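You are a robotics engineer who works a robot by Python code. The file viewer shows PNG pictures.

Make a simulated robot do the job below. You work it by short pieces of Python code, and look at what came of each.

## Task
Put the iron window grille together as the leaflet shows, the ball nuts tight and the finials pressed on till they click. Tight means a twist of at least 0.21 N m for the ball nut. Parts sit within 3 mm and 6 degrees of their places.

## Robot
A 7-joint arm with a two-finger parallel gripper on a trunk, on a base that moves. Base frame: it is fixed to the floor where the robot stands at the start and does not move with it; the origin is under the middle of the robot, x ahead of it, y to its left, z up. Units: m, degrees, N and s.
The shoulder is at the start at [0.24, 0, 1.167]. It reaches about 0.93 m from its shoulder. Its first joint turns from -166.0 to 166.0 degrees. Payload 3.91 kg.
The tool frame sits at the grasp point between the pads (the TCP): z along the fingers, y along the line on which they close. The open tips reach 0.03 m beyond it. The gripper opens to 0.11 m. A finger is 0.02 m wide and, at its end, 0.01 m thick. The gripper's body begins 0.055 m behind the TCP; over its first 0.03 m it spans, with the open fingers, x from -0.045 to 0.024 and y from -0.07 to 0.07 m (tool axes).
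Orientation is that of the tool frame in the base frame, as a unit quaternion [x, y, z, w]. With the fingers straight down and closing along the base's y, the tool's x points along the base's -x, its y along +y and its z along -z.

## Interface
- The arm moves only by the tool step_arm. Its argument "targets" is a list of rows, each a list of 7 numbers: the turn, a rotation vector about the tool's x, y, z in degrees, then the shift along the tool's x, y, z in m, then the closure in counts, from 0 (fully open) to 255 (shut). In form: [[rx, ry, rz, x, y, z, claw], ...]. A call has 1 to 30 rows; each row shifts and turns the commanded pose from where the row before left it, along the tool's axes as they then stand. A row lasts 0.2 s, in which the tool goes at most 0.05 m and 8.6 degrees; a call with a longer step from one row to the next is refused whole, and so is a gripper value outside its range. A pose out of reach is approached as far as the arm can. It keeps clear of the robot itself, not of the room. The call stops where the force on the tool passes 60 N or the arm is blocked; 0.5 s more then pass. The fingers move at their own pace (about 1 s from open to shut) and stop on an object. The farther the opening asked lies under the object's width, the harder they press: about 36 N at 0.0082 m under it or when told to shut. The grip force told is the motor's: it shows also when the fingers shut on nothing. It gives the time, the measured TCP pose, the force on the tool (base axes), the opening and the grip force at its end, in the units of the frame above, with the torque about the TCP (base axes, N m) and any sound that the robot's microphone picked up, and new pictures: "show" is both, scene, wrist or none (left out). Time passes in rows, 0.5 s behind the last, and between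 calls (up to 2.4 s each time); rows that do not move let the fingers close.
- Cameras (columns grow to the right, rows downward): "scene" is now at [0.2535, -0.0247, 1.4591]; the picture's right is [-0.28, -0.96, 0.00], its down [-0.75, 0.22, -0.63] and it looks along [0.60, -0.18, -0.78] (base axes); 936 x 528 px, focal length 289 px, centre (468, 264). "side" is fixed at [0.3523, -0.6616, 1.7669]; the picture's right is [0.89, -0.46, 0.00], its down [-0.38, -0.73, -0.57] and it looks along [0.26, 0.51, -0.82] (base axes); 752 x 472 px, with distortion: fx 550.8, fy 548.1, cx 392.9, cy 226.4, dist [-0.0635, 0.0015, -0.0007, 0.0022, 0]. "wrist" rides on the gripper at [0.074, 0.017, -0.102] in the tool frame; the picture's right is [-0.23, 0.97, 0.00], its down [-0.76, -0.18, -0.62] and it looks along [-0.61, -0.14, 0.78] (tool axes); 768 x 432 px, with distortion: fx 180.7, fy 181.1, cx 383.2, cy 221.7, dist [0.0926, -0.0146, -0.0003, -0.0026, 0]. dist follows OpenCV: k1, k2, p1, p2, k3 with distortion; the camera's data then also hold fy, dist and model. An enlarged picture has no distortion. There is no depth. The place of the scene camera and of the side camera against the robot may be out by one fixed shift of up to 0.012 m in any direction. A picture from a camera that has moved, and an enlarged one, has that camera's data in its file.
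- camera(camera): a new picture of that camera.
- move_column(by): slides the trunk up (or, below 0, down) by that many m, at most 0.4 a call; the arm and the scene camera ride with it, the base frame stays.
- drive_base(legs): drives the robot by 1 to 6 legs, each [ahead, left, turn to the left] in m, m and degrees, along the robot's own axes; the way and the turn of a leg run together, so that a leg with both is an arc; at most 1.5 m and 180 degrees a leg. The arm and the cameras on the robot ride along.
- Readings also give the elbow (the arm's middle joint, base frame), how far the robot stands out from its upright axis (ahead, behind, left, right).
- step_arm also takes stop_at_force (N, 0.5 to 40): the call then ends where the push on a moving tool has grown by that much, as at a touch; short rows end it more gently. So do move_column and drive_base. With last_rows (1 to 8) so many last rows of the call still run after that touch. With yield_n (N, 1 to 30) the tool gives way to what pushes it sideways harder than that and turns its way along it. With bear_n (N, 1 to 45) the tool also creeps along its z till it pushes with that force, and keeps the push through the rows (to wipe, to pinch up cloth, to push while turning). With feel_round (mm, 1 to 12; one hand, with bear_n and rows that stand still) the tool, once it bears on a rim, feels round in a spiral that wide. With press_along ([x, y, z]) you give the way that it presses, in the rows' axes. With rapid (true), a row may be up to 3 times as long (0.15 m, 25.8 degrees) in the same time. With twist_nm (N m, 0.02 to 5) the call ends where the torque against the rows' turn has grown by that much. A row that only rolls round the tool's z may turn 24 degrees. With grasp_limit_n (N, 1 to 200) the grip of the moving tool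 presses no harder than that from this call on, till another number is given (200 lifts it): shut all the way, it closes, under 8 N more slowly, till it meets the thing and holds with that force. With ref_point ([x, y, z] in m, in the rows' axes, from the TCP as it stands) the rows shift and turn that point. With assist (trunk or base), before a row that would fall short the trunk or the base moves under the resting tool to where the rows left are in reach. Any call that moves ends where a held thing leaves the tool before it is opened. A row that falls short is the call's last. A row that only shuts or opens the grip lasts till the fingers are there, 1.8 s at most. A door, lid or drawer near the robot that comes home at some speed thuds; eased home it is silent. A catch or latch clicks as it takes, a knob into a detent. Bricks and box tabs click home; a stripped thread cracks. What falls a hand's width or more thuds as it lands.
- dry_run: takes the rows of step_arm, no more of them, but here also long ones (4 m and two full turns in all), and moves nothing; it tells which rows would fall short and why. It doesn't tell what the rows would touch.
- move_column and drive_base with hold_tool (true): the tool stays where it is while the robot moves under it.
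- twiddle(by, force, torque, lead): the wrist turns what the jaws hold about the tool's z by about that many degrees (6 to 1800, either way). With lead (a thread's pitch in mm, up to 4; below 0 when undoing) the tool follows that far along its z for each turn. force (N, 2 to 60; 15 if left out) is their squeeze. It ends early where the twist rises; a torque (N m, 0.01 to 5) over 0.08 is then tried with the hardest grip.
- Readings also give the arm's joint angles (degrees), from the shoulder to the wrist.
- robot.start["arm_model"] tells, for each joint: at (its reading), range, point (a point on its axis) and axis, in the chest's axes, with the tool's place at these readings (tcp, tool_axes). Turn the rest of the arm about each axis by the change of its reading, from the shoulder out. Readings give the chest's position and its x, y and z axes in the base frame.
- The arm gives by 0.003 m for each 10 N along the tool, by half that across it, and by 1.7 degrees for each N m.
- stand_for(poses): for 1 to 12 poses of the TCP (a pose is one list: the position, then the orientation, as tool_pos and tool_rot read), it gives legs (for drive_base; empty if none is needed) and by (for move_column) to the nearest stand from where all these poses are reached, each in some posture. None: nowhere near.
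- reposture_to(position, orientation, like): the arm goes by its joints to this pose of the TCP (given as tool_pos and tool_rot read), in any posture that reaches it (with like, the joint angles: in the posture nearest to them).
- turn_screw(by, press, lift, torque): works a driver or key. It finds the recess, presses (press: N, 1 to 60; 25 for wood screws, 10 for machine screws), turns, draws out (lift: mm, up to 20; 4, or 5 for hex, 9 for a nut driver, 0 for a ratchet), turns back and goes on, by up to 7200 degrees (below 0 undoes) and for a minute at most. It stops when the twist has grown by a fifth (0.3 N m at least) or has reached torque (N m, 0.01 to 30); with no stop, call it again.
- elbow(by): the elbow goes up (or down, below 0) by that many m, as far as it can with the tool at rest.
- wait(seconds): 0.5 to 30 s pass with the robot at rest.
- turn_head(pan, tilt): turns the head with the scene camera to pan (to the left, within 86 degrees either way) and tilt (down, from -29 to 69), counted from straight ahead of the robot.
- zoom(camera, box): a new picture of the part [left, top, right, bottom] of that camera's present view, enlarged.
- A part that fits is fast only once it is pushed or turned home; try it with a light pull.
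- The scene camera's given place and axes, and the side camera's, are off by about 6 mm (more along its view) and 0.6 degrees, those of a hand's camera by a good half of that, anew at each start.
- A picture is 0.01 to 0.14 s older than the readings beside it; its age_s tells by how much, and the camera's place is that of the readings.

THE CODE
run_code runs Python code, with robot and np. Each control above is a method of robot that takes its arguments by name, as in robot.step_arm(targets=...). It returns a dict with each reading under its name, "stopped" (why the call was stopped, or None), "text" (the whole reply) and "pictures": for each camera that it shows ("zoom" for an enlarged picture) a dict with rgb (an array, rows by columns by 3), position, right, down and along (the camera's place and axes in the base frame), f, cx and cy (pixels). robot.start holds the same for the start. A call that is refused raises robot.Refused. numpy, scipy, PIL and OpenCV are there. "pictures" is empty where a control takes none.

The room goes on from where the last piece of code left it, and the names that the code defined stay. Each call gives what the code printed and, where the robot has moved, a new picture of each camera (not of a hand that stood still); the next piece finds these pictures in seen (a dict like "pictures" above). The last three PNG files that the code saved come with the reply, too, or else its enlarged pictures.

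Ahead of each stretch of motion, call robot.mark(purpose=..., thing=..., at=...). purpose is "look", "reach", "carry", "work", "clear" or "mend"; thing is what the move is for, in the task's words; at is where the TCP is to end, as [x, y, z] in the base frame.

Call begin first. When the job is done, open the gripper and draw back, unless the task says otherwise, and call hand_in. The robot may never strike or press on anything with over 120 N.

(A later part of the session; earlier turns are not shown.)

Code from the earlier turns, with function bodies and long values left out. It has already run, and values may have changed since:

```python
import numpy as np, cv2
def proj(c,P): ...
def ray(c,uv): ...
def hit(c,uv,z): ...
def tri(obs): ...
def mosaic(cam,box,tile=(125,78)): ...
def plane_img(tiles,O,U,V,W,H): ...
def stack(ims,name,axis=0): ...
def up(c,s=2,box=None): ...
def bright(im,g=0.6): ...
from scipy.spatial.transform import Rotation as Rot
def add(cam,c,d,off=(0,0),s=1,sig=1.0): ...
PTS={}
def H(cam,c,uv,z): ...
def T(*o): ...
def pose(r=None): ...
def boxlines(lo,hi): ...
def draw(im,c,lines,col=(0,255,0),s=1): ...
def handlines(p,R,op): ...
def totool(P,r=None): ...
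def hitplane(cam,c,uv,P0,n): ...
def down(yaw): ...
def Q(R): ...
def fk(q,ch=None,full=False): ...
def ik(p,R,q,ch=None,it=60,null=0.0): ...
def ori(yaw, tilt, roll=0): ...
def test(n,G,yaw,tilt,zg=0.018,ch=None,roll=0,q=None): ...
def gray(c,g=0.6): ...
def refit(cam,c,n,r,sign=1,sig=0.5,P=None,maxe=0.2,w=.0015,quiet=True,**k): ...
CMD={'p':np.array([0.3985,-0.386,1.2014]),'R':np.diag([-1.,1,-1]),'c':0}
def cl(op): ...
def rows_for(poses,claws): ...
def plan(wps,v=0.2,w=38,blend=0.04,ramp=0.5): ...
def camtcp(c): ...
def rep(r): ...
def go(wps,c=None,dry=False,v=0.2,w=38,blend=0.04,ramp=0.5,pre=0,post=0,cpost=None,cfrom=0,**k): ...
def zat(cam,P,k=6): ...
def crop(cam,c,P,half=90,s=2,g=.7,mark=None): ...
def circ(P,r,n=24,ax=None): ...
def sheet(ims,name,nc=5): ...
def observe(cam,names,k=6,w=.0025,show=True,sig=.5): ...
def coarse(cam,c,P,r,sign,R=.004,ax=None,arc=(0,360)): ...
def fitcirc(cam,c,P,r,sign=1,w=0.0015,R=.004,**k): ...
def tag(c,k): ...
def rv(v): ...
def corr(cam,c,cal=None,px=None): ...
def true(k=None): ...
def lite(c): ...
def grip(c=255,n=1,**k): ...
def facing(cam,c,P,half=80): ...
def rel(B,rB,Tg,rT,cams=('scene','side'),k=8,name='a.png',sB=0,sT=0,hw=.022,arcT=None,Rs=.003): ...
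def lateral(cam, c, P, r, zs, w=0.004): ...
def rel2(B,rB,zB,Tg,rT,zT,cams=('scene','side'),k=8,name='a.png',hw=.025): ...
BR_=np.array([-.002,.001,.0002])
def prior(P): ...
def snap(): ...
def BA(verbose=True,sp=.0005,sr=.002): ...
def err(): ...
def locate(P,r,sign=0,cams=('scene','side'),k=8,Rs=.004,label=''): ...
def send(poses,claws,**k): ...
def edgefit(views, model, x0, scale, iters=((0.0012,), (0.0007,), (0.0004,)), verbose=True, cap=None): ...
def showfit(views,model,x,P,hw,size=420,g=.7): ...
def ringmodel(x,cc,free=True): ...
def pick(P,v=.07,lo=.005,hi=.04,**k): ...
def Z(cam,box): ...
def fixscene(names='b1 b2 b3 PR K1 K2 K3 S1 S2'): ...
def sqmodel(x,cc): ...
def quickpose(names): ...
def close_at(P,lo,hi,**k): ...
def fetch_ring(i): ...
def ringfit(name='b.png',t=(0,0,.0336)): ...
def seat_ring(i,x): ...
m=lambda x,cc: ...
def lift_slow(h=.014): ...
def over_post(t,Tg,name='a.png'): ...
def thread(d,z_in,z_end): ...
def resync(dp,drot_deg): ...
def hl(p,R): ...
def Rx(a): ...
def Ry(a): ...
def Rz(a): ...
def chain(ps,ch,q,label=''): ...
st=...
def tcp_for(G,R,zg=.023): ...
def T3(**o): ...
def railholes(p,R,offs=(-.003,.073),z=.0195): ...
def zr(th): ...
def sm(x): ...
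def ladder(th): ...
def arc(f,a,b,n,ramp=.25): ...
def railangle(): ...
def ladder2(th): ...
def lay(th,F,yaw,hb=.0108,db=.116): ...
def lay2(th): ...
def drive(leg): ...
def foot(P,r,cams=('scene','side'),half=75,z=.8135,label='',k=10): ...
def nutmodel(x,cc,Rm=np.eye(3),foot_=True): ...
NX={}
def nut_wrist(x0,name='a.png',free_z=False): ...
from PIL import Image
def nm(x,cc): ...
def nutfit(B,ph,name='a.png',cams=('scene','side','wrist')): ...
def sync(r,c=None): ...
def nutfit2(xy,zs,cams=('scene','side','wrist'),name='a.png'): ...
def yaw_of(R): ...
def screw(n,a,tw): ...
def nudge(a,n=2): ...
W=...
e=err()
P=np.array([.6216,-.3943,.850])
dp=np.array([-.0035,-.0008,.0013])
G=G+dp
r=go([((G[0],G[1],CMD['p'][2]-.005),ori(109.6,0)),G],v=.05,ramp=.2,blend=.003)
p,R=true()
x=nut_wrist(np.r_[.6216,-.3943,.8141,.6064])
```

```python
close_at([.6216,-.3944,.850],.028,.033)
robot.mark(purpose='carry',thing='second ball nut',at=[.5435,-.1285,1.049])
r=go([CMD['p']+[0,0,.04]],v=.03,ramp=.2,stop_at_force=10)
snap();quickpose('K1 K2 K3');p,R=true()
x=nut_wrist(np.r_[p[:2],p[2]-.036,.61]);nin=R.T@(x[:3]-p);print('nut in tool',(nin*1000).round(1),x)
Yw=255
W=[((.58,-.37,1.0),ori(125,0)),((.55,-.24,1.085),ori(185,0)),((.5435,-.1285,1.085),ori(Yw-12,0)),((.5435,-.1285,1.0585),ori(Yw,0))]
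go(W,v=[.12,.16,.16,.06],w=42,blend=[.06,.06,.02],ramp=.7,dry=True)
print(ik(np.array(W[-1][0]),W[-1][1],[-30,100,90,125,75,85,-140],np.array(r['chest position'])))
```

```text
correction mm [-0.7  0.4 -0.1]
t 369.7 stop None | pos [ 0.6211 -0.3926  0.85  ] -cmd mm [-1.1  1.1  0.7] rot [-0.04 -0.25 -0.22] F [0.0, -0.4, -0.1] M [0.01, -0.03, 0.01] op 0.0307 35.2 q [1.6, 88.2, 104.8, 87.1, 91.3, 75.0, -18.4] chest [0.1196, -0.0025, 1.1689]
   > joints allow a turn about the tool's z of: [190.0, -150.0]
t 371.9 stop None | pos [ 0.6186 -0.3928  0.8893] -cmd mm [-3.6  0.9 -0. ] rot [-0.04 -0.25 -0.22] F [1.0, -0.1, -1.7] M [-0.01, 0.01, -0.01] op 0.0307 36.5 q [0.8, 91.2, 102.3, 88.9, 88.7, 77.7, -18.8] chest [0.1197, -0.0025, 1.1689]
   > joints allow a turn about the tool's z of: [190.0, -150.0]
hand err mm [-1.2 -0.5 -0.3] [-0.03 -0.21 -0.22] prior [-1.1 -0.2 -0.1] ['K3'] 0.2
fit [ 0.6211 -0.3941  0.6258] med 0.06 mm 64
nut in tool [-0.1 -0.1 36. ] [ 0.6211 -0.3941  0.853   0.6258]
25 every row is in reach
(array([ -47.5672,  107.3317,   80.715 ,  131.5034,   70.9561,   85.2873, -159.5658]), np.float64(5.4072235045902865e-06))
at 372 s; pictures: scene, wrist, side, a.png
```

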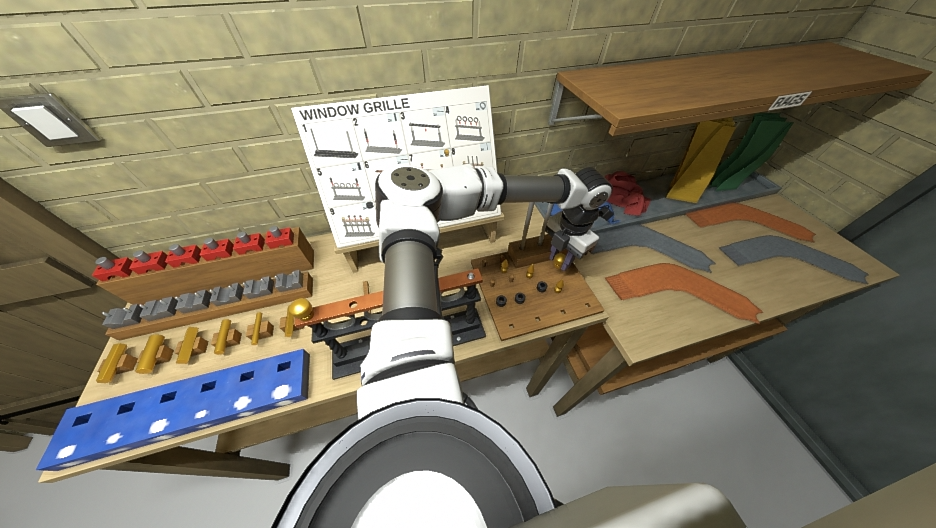

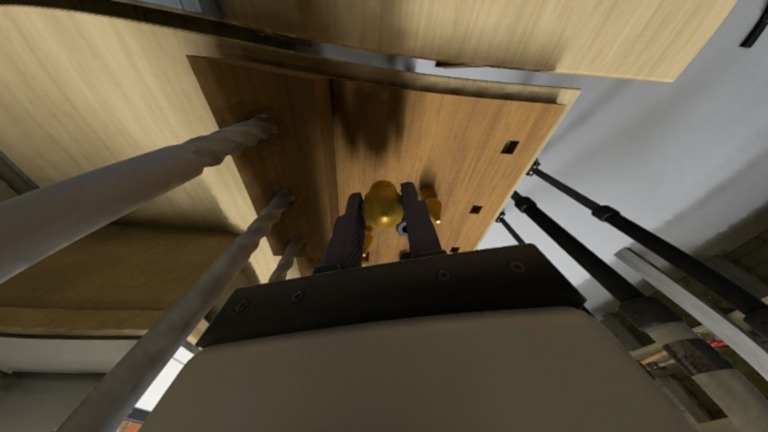

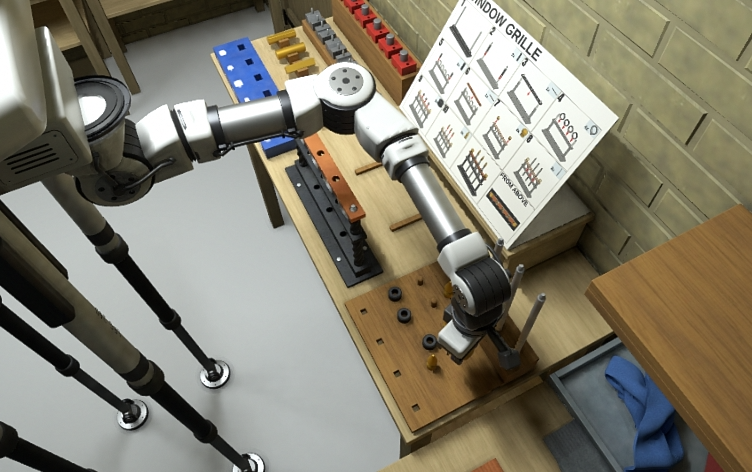

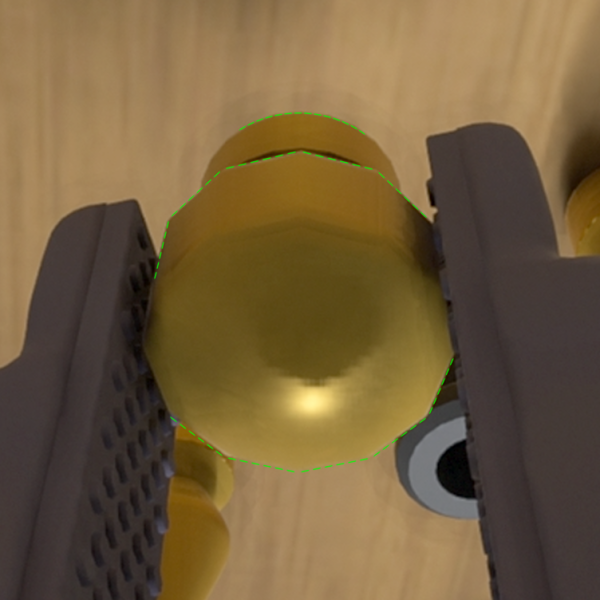

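```python
Yw=243
W=[((.58,-.37,1.0),ori(125,0)),((.55,-.24,1.085),ori(180,0)),((.544,-.1285,1.085),ori(Yw-12,0)),((.544,-.1285,1.0585),ori(Yw,0))]
r=go(W,v=[.12,.16,.16,.06],w=42,blend=[.06,.06,.02],ramp=.7)
snap();quickpose('t2 t4 t6 K1 K2 K3');p,R=true();B=p+R@nin;print('nut bottom',B,err())
x=nutfit(B,.6258+np.radians(Yw-109.6))
cs=zat('side',PTS['PR'],8);print('stud side',lateral('side',cs,PTS['PR'],.004,[1.008,1.009,1.010,1.011],.002))
```

```text
t 377.1 stop None | pos [ 0.5445 -0.128   1.0588] -cmd mm [0.5 0.5 0.3] rot [ 0.06 -0.1  -0.07] F [0.3, -0.5, -2.3] M [0.0, 0.02, 0.02] op 0.0307 35.9 q [-47.9, 110.1, 81.7, 131.5, 69.6, 82.8, -146.6] chest [0.1205, -0.0015, 1.1677]
   > joints allow a turn about the tool's z of: [320.0, -30.0]
hand err mm [ 1.9 -0.8 -0.7] [ 0.07 -0.1  -0.12] prior [ 3.1 -0.9 -0.8] ['t6', 'K1', 'K2', 'K3'] 0.1
nut bottom [ 0.5459 -0.1293  1.0218] [ 0.0019 -0.0008 -0.0007]
fit [ 0.5458 -0.1293  1.0214  2.9512] med 0.12 mm 183
stud side (np.float64(0.0019499999999999934), array([-0.9379,  0.347 ,  0.    ]), np.float64(0.0044))
at 377 s; pictures: scene, wrist, side, a.png
```

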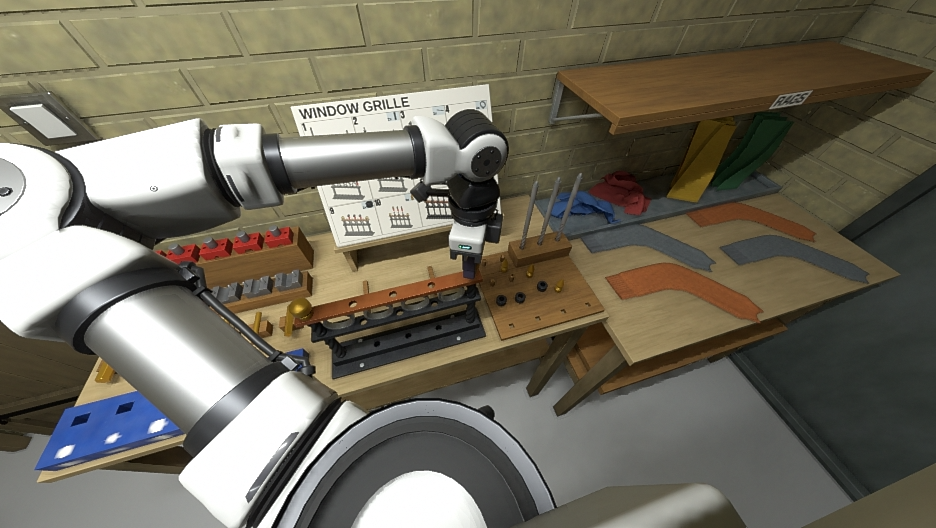

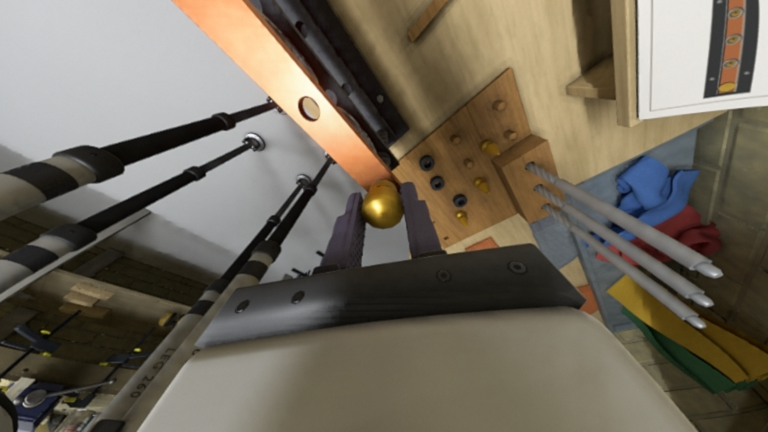

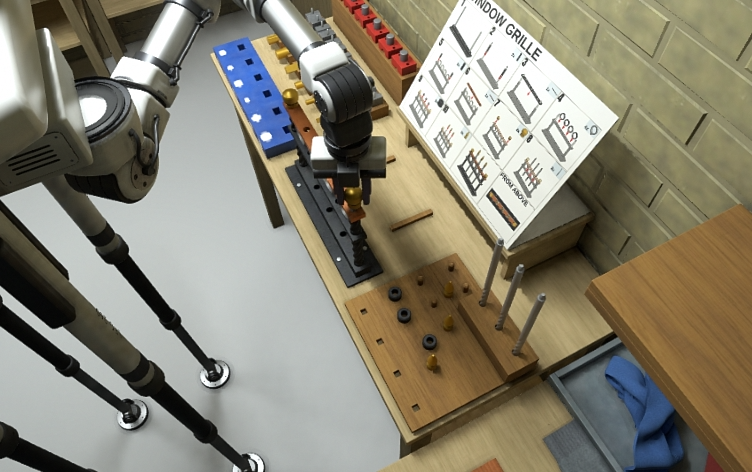

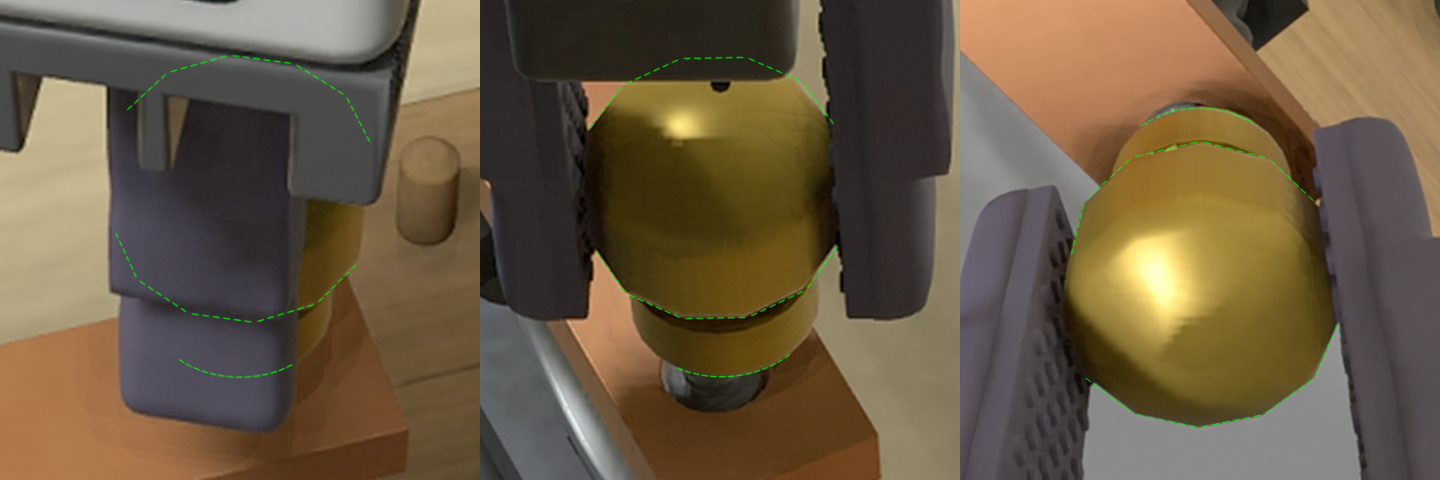

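```python
X=CMD['p'][:2]+[-.0022,.0007];z0=CMD['p'][2]
r=go([(*X,z0-.003),(*X,z0-.0115)],v=.012,ramp=.2,blend=.001,stop_at_force=3)
snap();quickpose('t2 t4 t6 K1 K2 K3');p,R=true();B=p+R@nin;print('nut bottom',B,err())
x=nutfit(B,2.9512,cams=('side','wrist'))
```

```text
t 378.9 stop stopped in row 7: the force on the tool changed by as much as was asked; the commanded pose now lies on the row's line, as far along as the tool got | pos [ 0.5419 -0.1275  1.0515] -cmd mm [0.1 0.3 0.2] rot [-0.04 -0.16 -0.23] F [1.1, 0.4, -0.8] M [-0.01, -0.03, 0.01] op 0.0307 35.4 q [-48.0, 109.9, 82.4, 132.2, 70.4, 82.2, -147.0] chest [0.1206, -0.0014, 1.1675]
   > joints allow a turn about the tool's z of: [320.0, -30.0]
   > stopped in row 7: the force on the tool changed by as much as was asked; the commanded pose now lies on the row's line, as far along as the tool got
hand err mm [ 1.3 -0.9 -0.4] [ 0.02 -0.19 -0.21] prior [ 2.8 -0.9 -0.4] ['t6', 'K1', 'K2', 'K3'] 0.2
nut bottom [ 0.5431 -0.1288  1.0149] [ 0.0013 -0.0009 -0.0004]
fit [ 0.543  -0.129   1.014   2.9575] med 0.09 mm 130
at 379 s; pictures: scene, wrist, side, a.png
```

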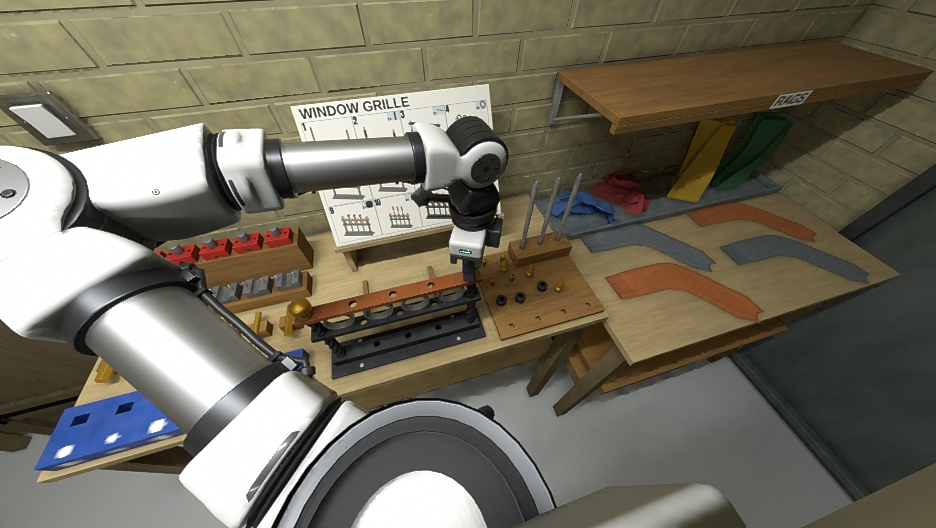

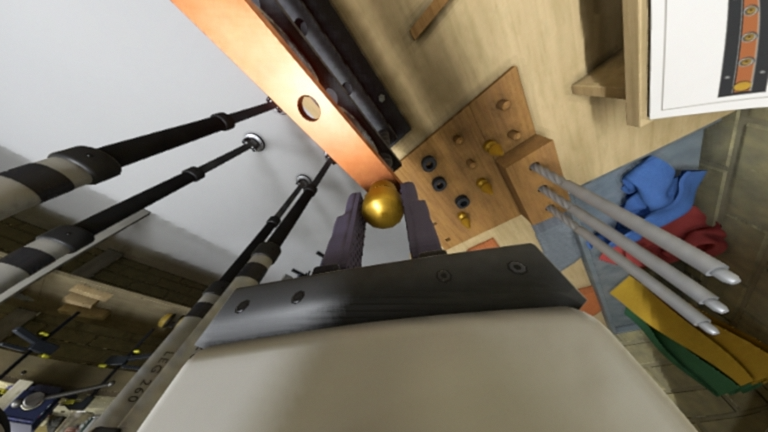

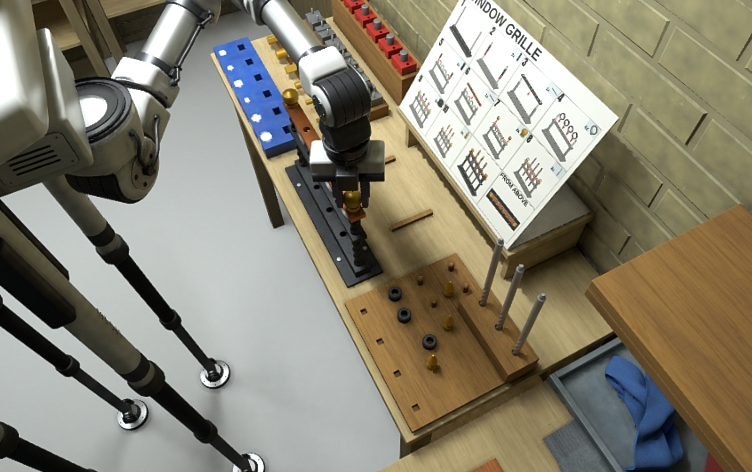

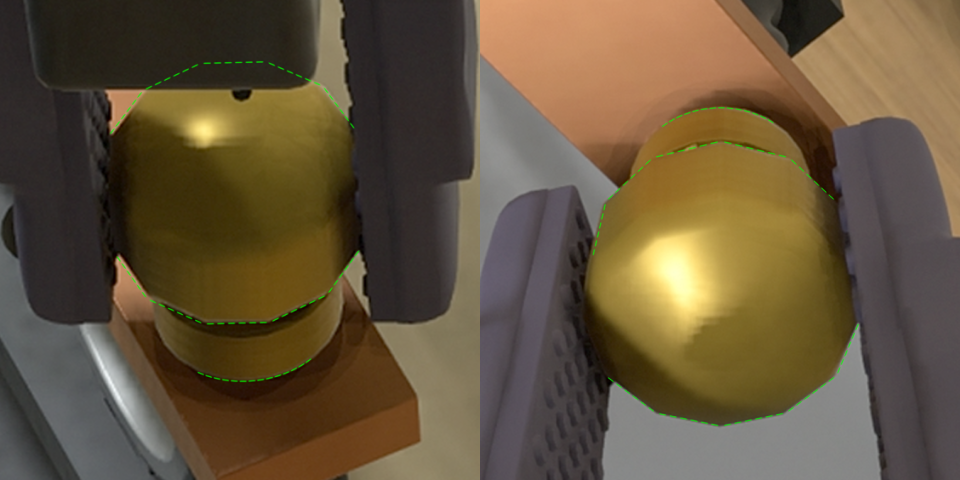

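```python
robot.mark(purpose='work',thing='second ball nut',at=[.5435,-.1286,1.044])
ANG=[10,18]+[24]*10+[20,12];print(sum(ANG))
d=CMD['R'].T@np.array([.0003,.0003,0]);Rc=CMD['R'].copy();pc=CMD['p']+[.0003,.0003,0];z_before=pose()[0][2]
r=robot.step_arm(targets=[[0,0,0,d[0],d[1],0,255]]+[[0,0,a,0,0,0,255] for a in ANG],bear_n=4,twist_nm=.15)
if r['stopped']: sync(r)
else:
    CMD['R']=Rc@Rot.from_euler('z',300,degrees=True).as_matrix();CMD['p']=np.r_[pc[:2],r['tool_pos'][2]-.0012];rep(r)
snap();quickpose('t2 t4 t6 K1 K2 K3');p,R=true();B=p+R@nin;print('nut bottom',B,err())
x=nutfit2([.5435,-.1286],(1.011,1.016))
```

```text
300
t 382.8 stop None | pos [ 0.5418 -0.1274  1.0494] -cmd mm [-0.3  0.1  1.2] rot [-0.16 -0.05 -0.23] F [0.6, -1.2, 2.7] M [0.03, 0.04, 0.05] op 0.0307 36.4 q [-42.4, 84.9, 72.1, 132.2, 81.7, 106.6, 147.2] chest [0.1202, -0.0014, 1.1676]
   > joints allow a turn about the tool's z of: [20.0, -330.0]
hand err mm [ 1.2 -1.2  0.6] [-0.17 -0.04 -0.18] prior [ 1.6 -0.8  0.9] ['t6', 'K3'] 0.5
nut bottom [ 0.5433 -0.1289  1.0128] [ 0.0012 -0.0012  0.0006]
coarse 1.0123999999999997 22.0
fit [ 0.5434 -0.1288  1.0124  0.3308] med 0.08 mm 173
at 383 s; pictures: scene, wrist, side, a.png
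```

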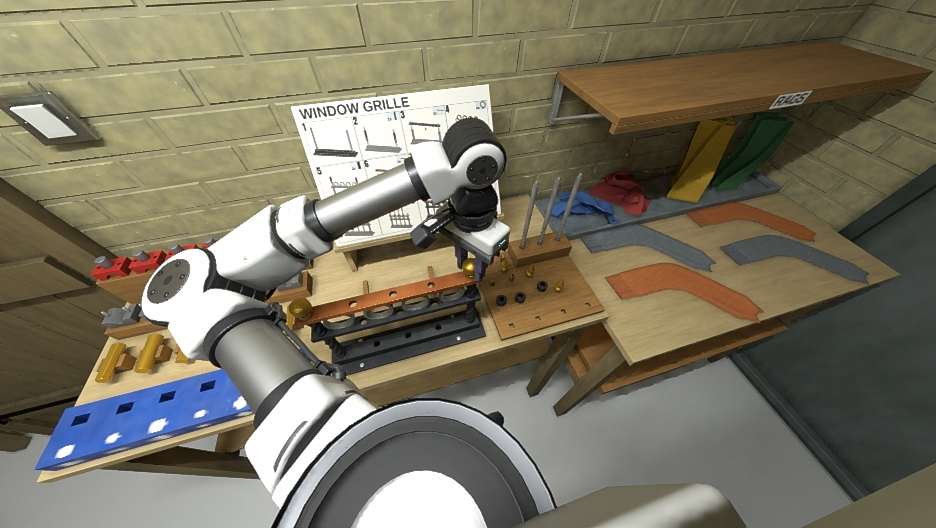

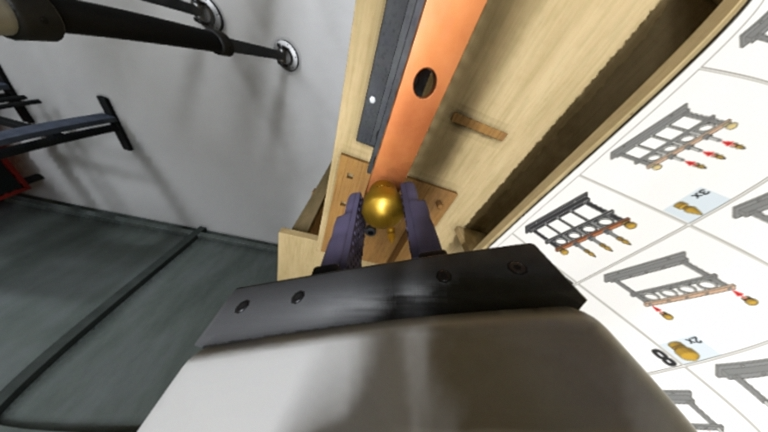

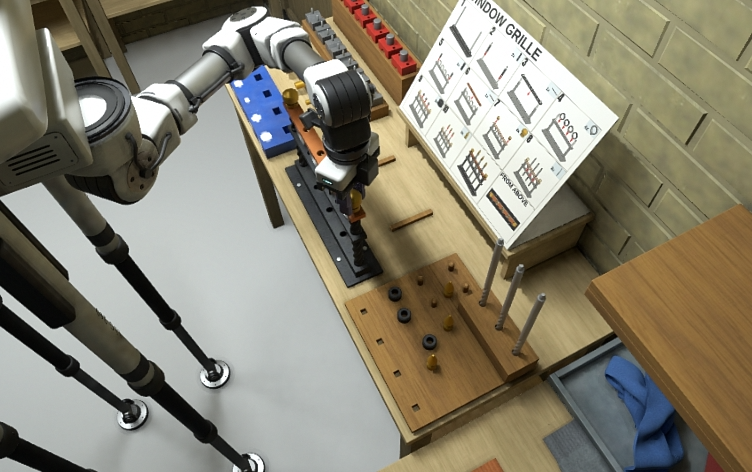

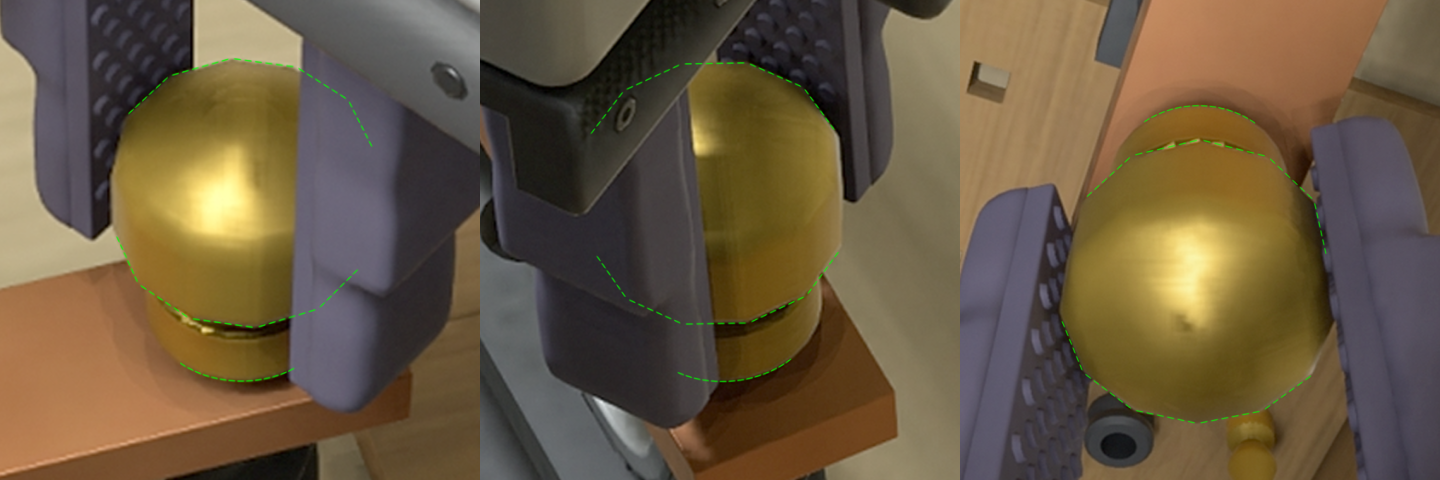

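```python
def back(tot=300):
    n=int(np.ceil((tot-30)/24));a=[10]+[(tot-20)/(n+1)]*(n+1)+[10] if (tot-20)/n>24 else [10]+[(tot-20)/n]*n+[10]
    r=robot.step_arm(targets=[[0,0,0,0,0,0,cl(.042)]]+[[0,0,-x,0,0,0,cl(.042)] for x in a]+[[0,0,0,0,0,0,cl(.042)],[0,0,0,0,0,0,255]])
    assert not r['stopped'],r['stopped']
    CMD['R']=CMD['R']@Rot.from_euler('z',-tot,degrees=True).as_matrix();rep(r);assert .029<r['opening']<.0325;return r
def fwd(tot=300,tw=.15):
    n=int(np.ceil((tot-16)/24));dz=tot/360*.00125
    r=robot.step_arm(targets=[[0,0,8,0,0,dz/2,255]]+[[0,0,(tot-16)/n,0,0,0,255]]*n+[[0,0,8,0,0,dz/2,255]],twist_nm=tw)
    if r['stopped']: sync(r);return r
    CMD['R']=CMD['R']@Rot.from_euler('z',tot,degrees=True).as_matrix();CMD['p']=CMD['p']-[0,0,dz];rep(r);return r
for i in range(3):
    back();r=fwd()
    if r['stopped']: break
    assert np.linalg.norm(r['ft_force'])<12
snap();quickpose('t2 t4 t6 K1 K2 K3');p,R=true();B=p+R@nin;print('nut bottom',B,err())
x=nutfit2([.5435,-.1287],(1.007,1.013))
```

```text
t 387.8 stop None | pos [ 0.5417 -0.1272  1.0477] -cmd mm [-0.4  0.3 -0.5] rot [-0.2  -0.12 -0.23] F [2.3, -0.6, -0.2] M [0.01, -0.06, -0.02] op 0.0306 36.1 q [-47.7, 107.8, 82.4, 132.4, 71.9, 83.4, -147.7] chest [0.1212, -0.0015, 1.1683]
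   > mean force: [1.46, -0.68, 0.04]
   > joints allow a turn about the tool's z of: [320.0, -30.0]
t 391.0 stop None | pos [ 0.5415 -0.1276  1.0465] -cmd mm [-0.6 -0.1 -0.7] rot [ 0.    0.   -0.23] F [-0.1, 0.3, 0.8] M [0.0, 0.0, 0.03] op 0.0306 36.1 q [-45.0, 93.5, 76.6, 132.3, 78.3, 97.4, 148.8] chest [0.1194, -0.0015, 1.1677]
   > joints allow a turn about the tool's z of: [20.0, -330.0]
t 395.9 stop None | pos [ 0.5418 -0.1277  1.0465] -cmd mm [-0.3 -0.2 -0.7] rot [-0.1  -0.06 -0.33] F [2.1, -1.0, 0.2] M [0.01, -0.04, 0.0] op 0.0307 36.0 q [-48.1, 110.8, 83.6, 132.4, 70.4, 80.5, -146.5] chest [0.1202, -0.0018, 1.1665]
   > mean force: [0.85, -0.35, 0.02]
   > joints allow a turn about the tool's z of: [320.0, -30.0]
t 399.1 stop None | pos [ 0.5416 -0.1278  1.0459] -cmd mm [-0.5 -0.3 -0.2] rot [-0.05 -0.1  -0.33] F [3.5, -0.4, 0.9] M [-0.19, 0.18, 0.02] op 0.0307 35.6 q [-44.6, 92.1, 75.9, 132.4, 78.8, 98.8, 148.5] chest [0.1209, -0.0018, 1.1679]
   > joints allow a turn about the tool's z of: [20.0, -330.0]
t 403.9 stop None | pos [ 0.5417 -0.1279  1.0457] -cmd mm [-0.4 -0.4 -0.4] rot [ 0.12 -0.2  -0.23] F [2.6, -1.1, 0.2] M [-0.03, -0.03, -0.02] op 0.0307 35.7 q [-47.7, 108.2, 82.5, 132.4, 71.7, 83.2, -147.6] chest [0.1208, -0.0014, 1.1659]
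   > mean force: [0.77, -0.44, 0.01]
   > joints allow a turn about the tool's z of: [320.0, -30.0]
t 407.2 stop None | pos [ 0.5418 -0.1284  1.0444] -cmd mm [-0.3 -0.9 -0.7] rot [-0.21 -0.15 -0.64] F [3.4, 0.6, 0.0] M [-0.19, 0.12, 0.04] op 0.0307 35.6 q [-45.2, 94.4, 76.8, 132.4, 77.9, 96.5, 149.2] chest [0.121, -0.0021, 1.1639]
   > joints allow a turn about the tool's z of: [20.0, -330.0]
hand err mm [ 1.2 -1.2 -1.2] [-0.28 -0.2  -0.53] prior [ 1.3 -1.6 -1.3] ['t6', 'K3'] 0.8
nut bottom [ 0.5434 -0.129   1.0079] [ 0.0012 -0.0012 -0.0012]
coarse 1.0089999999999997 22.0
fit [ 0.5433 -0.1287  1.0091  0.3402] med 0.08 mm 175
at 407 s; pictures: scene, wrist, side, a.png
```

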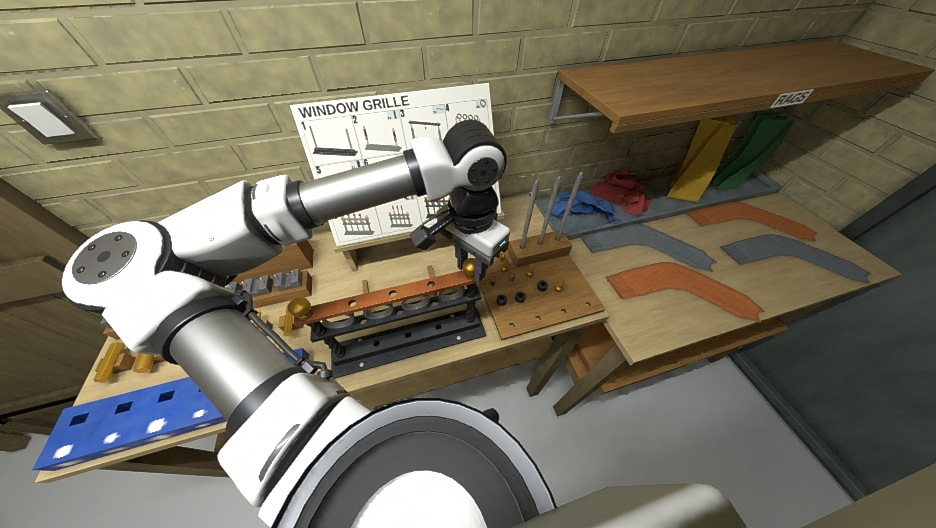

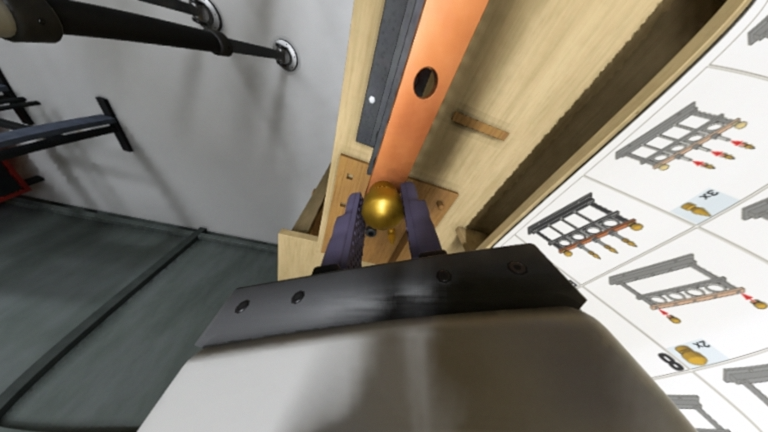

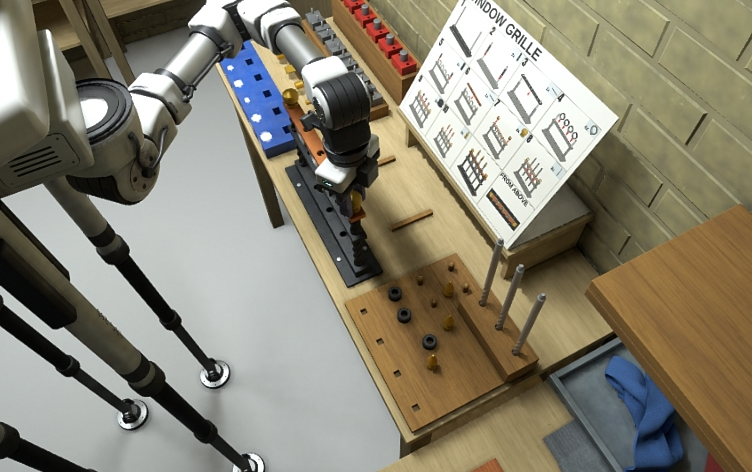

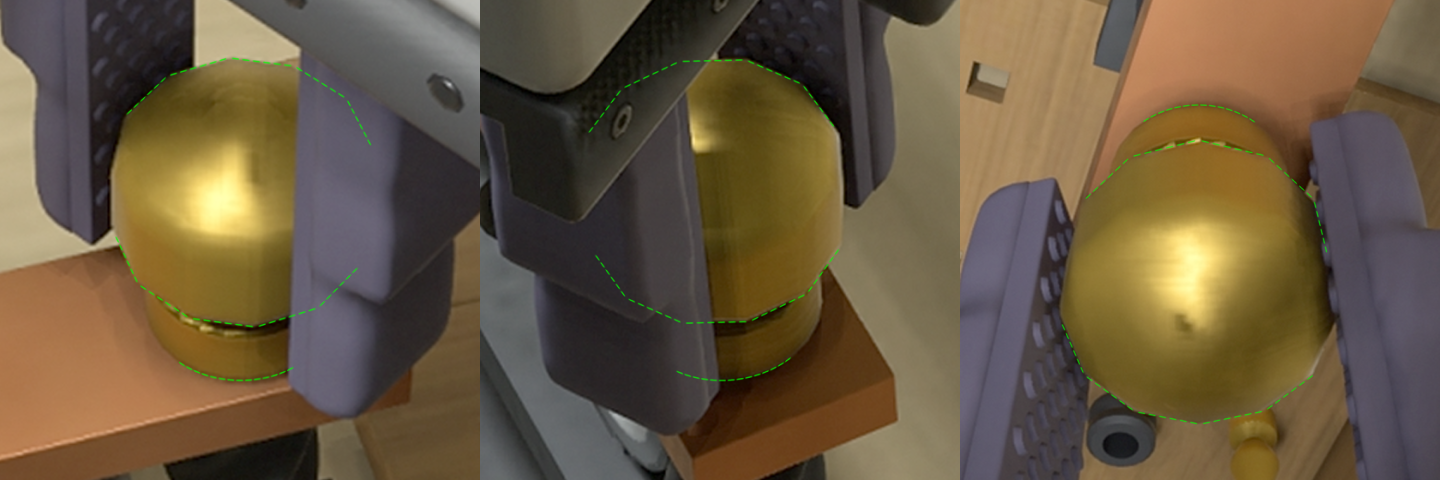

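```python
back()
a=[8]+[24]*7+[20,14]+[8]*10+[6,4];print(sum(a))
rows=[[0,0,x,0,0,0,255] for x in a];rows[0][5]=.0004;rows[12][5]=.0004
r=robot.step_arm(targets=rows,twist_nm=.13)
if r['stopped']: sync(r)
else:
    CMD['R']=CMD['R']@Rot.from_euler('z',300,degrees=True).as_matrix();CMD['p']=CMD['p']-[0,0,.0008];rep(r)
snap();quickpose('t2 t4 t6 K1 K2 K3')
x=nutfit2([.5435,-.1287],(1.007,1.010))
```

```text
t 411.8 stop None | pos [ 0.5418 -0.1286  1.0449] -cmd mm [-0.3 -1.1 -0.2] rot [ 0.06 -0.1  -0.33] F [2.3, -1.2, -0.7] M [-0.04, -0.07, 0.0] op 0.0306 36.3 q [-47.7, 109.2, 83.4, 132.5, 71.5, 81.8, -147.2] chest [0.1201, -0.0022, 1.1666]
   > mean force: [0.87, -0.25, 0.05]
   > joints allow a turn about the tool's z of: [320.0, -30.0]
300
t 415.9 stop stopped in row 17: the torque grew by the amount asked; the commanded pose is now the measured one | pos [ 0.542  -0.1285  1.044 ] -cmd mm [-2.   1.   0.2] rot [0. 0. 0.] F [1.3, -1.6, 0.0] M [0.3, -0.06, -0.01] op 0.0306 36.0 q [-45.4, 94.6, 77.9, 132.7, 78.6, 95.6, 108.9] chest [0.1203, -0.0022, 1.1683]
   > joints allow a turn about the tool's z of: [60.0, -290.0]
   > stopped in row 17: the torque grew by the amount asked; the commanded pose is now the measured one
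hand err mm [-0.3  0.7 -0.2] [-0.02 -0.08  0.08] prior [0.2 0.5 0.1] ['t4', 't6', 'K1', 'K2', 'K3'] 0.3
coarse 1.0081999999999998 26.0
fit [ 0.5439 -0.129   1.0074  0.4896] med 0.11 mm 200
at 416 s; pictures: scene, wrist, side, a.png
```

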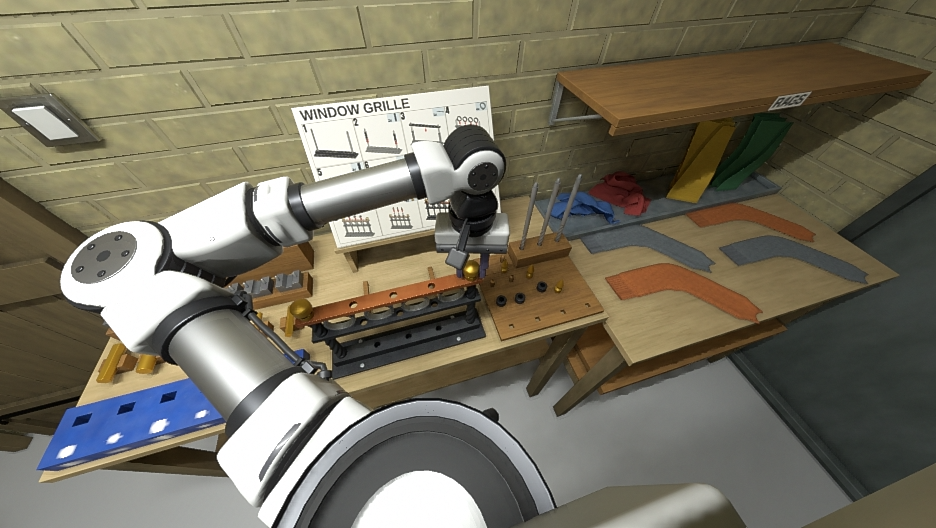

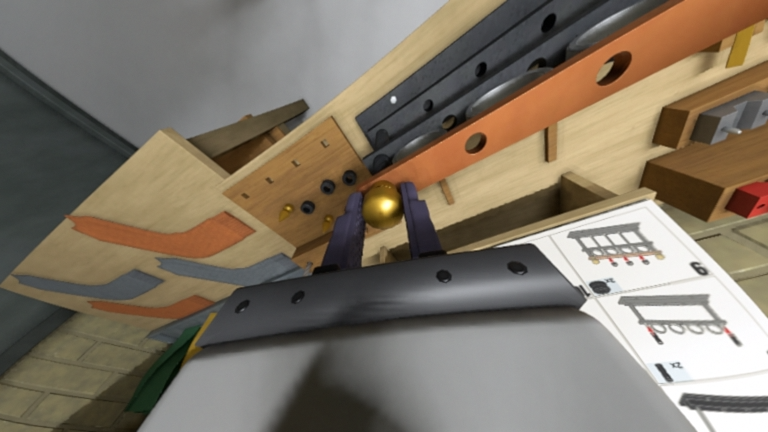

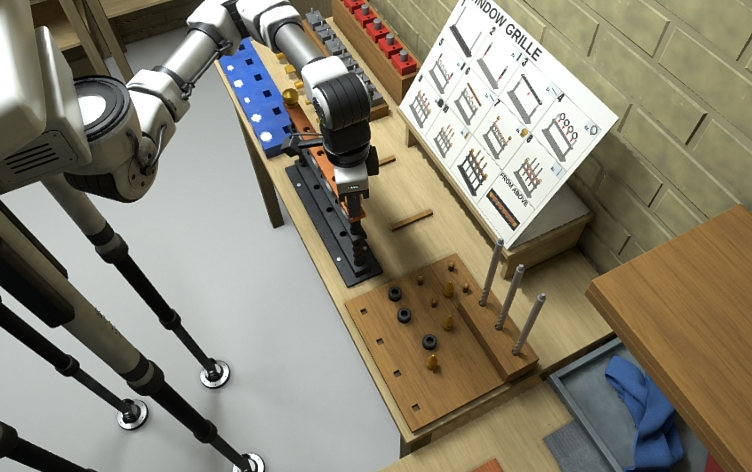

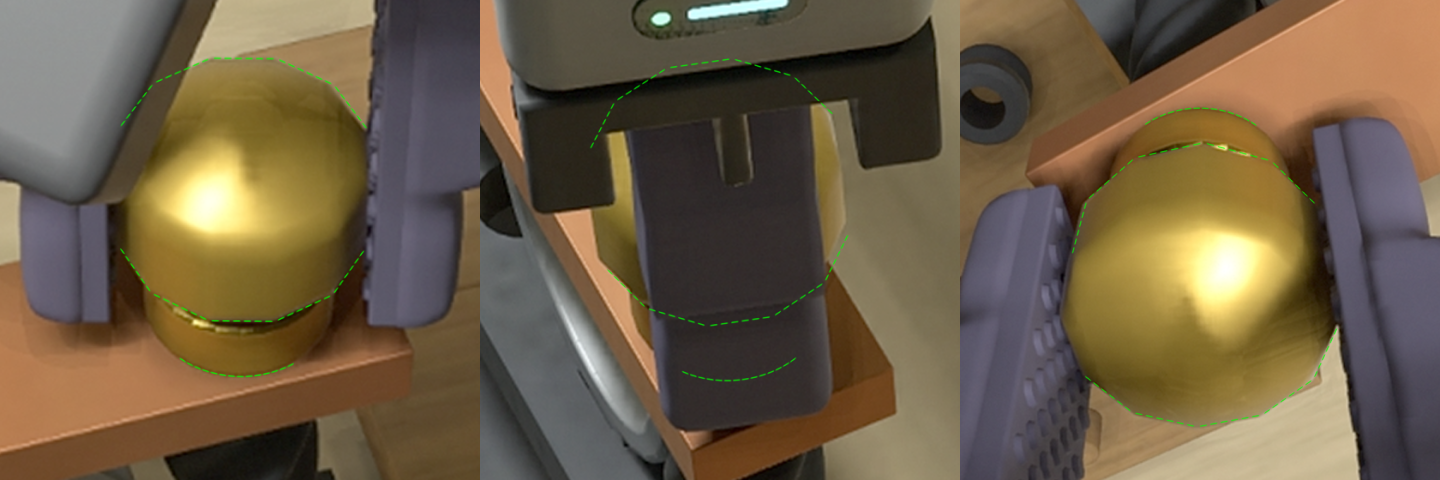

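```python
for i in range(5):
    r=nudge(8 if i==0 else st,5)
    m=r['moment'][2]
    if m>.29: break
    st=float(np.clip((.34-m)/.03,2.5,9))
snap();quickpose('t2 t4 t6 K1 K2 K3')
x=nutfit2([.5435,-.1287],(1.007,1.009),cams=('scene','wrist'));print(np.degrees(x[3]),yaw_of(true()[1]))
```

```text
hand turned [0.02 0.   7.24]
t 417.1 stop None | pos [ 0.542  -0.1285  1.044 ] -cmd mm [-2.   1.   0.2] rot [-0.02  0.01  0.76] F [-1.1, 0.9, -8.6] M [-0.15, -0.01, 0.2] op 0.0306 35.8 q [-45.3, 94.0, 77.6, 132.7, 78.8, 96.2, 116.0] chest [0.1207, -0.0023, 1.1682]
   > joints allow a turn about the tool's z of: [50.0, -290.0]
hand turned [ 0.12 -0.02  4.59]
t 418.3 stop None | pos [ 0.542  -0.1285  1.044 ] -cmd mm [-2.   1.   0.2] rot [-0.13  0.05  0.84] F [-1.7, 1.3, -9.7] M [-0.04, 0.02, 0.24] op 0.0306 36.2 q [-45.2, 93.6, 77.5, 132.6, 78.9, 96.5, 120.6] chest [0.1207, -0.0022, 1.1682]
   > joints allow a turn about the tool's z of: [50.0, -300.0]
hand turned [0.04 0.12 3.09]
t 419.5 stop None | pos [ 0.542  -0.1285  1.044 ] -cmd mm [-2.   1.   0.2] rot [-0.11  0.17  1.09] F [-2.4, 0.5, -8.9] M [0.02, 0.0, 0.28] op 0.0306 35.5 q [-45.1, 93.4, 77.4, 132.6, 79.0, 96.8, 123.7] chest [0.1207, -0.0022, 1.1682]
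   > joints allow a turn about the tool's z of: [50.0, -300.0]
hand turned [-0.11  0.04  2.86]
t 420.7 stop None | pos [ 0.5421 -0.1285  1.044 ] -cmd mm [-1.9  1.   0.2] rot [0.   0.14 0.73] F [-2.5, -1.0, -10.0] M [0.02, -0.03, 0.3] op 0.0306 35.6 q [-45.0, 93.2, 77.3, 132.5, 79.0, 97.0, 126.3] chest [0.1207, -0.0022, 1.1682]
   > joints allow a turn about the tool's z of: [40.0, -310.0]
hand err mm [-0.3  0.7 -0.5] [-0.02  0.08  0.86] prior [ 0.3  0.5 -0.3] ['t6', 'K2', 'K3'] 0.5
coarse 1.0079999999999998 14.0
fit [ 0.5437 -0.1288  1.0076  0.1852] med 0.08 mm 138
10.611741424465281 -34.89246950432394
at 421 s; pictures: scene, wrist, side, a.png
```

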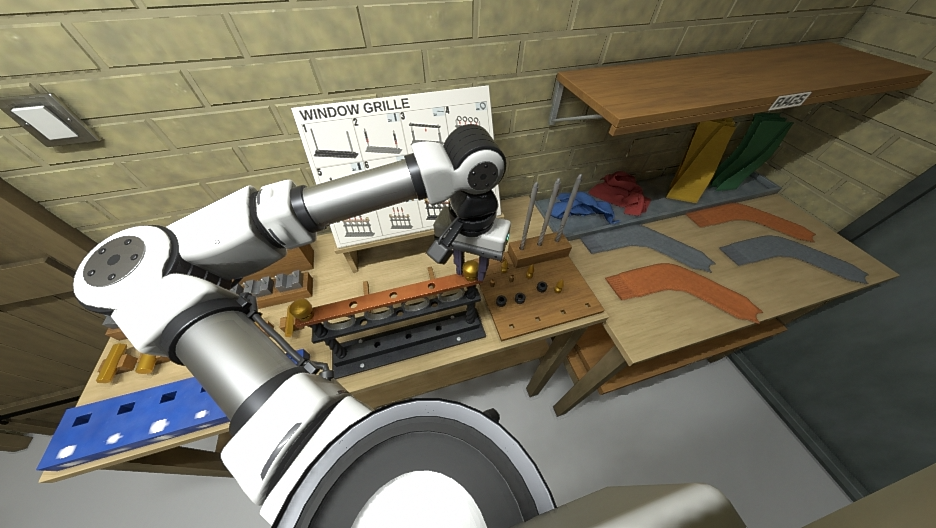

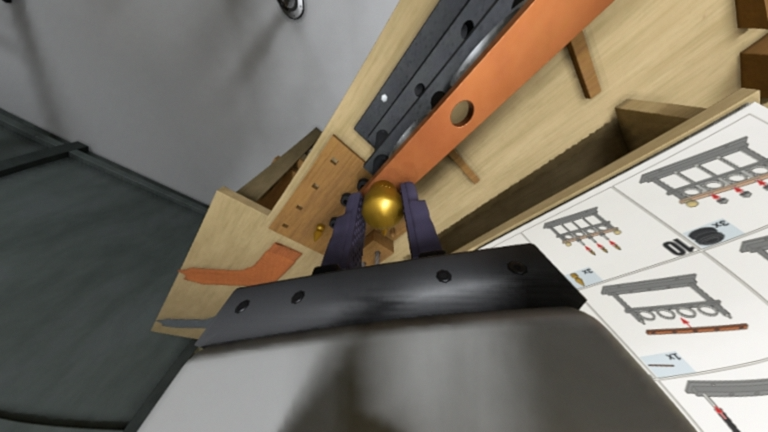

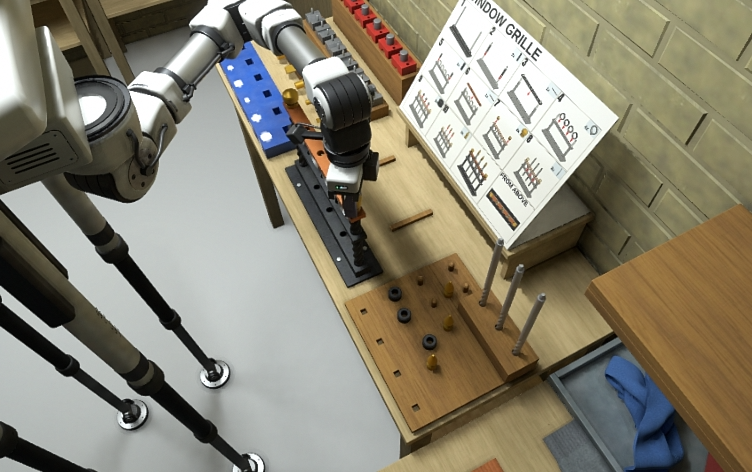

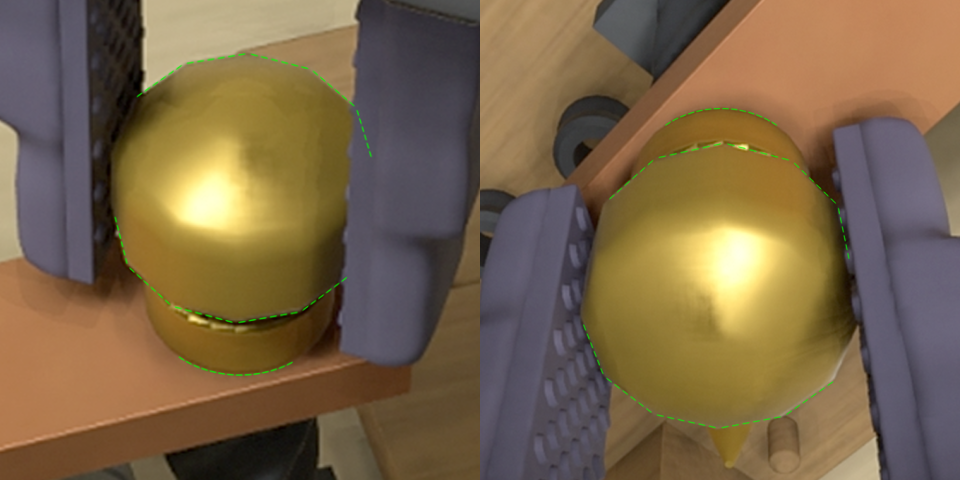

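```python
r=nudge(3.5,3)
snap()
def barfit(P,zs,r=.006,cams=('scene','side'),k=6,w=.004,ax=None,name=None,hw=.02):
    out=[];ims=[]
    for z in zs:
        A=[];b=[];Q=np.array([P[0],P[1],z]) if ax is None else P+ax*(z-P[2])/ax[2]
        for cam in cams:
            c=zat(cam,Q,k if cam!='wrist' else 4)
            if c is None: continue
            o,n,rr=lateral(cam,c,Q,r,z+np.linspace(-.005,.005,7),w);A.append(n[:2]);b.append(o);print('  ',cam,'z',round(z,3),'o %.2f d %.1f'%(o*1000,rr*2000),end='')
            if name:
                half=int(c['f']*hw/((Q-c['position'])@c['along']))
                ims.append(cv2.resize(crop(cam,c,Q,half,3,mark=[(Q+n*(o+s*rr)-[0,0,.005],Q+n*(o+s*rr)+[0,0,.005]) for s in(1,-1)]),(220,220),interpolation=cv2.INTER_AREA))
        d=np.linalg.lstsq(np.array(A),np.array(b),rcond=None)[0];out.append(Q+np.r_[d,0]);print(' ->',out[-1])
    if name: sheet(ims,name,len(ims) if len(ims)<=8 else 6)
    return np.array(out)
BAR={}
for n in ['R1','R2','R3']: BAR[n]=barfit(PTS[n],[.97,1.04],name='a.png')
c1=Z('scene',[495,165,655,255]);c2=Z('side',[470,225,630,325])
Image.fromarray(c1['rgb']).save('b.png');Image.fromarray(c2['rgb']).save('c.png')
```

```text
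hand turned [-0.14 -0.07  3.15]
t 421.5 stop None | pos [ 0.542  -0.1285  1.044 ] -cmd mm [-2.   1.   0.2] rot [ 0.07 -0.01  1.07] F [-1.8, 0.8, -8.5] M [-0.02, 0.04, 0.38] op 0.0306 35.9 q [-45.0, 92.9, 77.1, 132.7, 79.2, 97.2, 129.5] chest [0.1207, -0.0022, 1.1682]
   > joints allow a turn about the tool's z of: [40.0, -310.0]
   scene z 0.97 o -0.40 d 11.9   side z 0.97 o -0.15 d 11.9 -> [ 0.7037 -0.3257  0.97  ]
   scene z 1.04 o -0.35 d 12.0   side z 1.04 o -0.10 d 12.0 -> [ 0.7037 -0.3257  1.04  ]
   scene z 0.97 o -0.50 d 11.9   side z 0.97 o -0.20 d 11.9 -> [ 0.7037 -0.3797  0.97  ]
   scene z 1.04 o -0.55 d 12.0   side z 1.04 o -0.15 d 12.0 -> [ 0.7036 -0.3797  1.04  ]
   scene z 0.97 o -0.20 d 12.1   side z 0.97 o -0.20 d 11.9 -> [ 0.7035 -0.4337  0.97  ]
   scene z 1.04 o 0.15 d 11.3   side z 1.04 o -0.10 d 12.0 -> [ 0.7037 -0.4334  1.04  ]
at 421 s; pictures: scene, wrist, side, a.png, b.png, c.png
```

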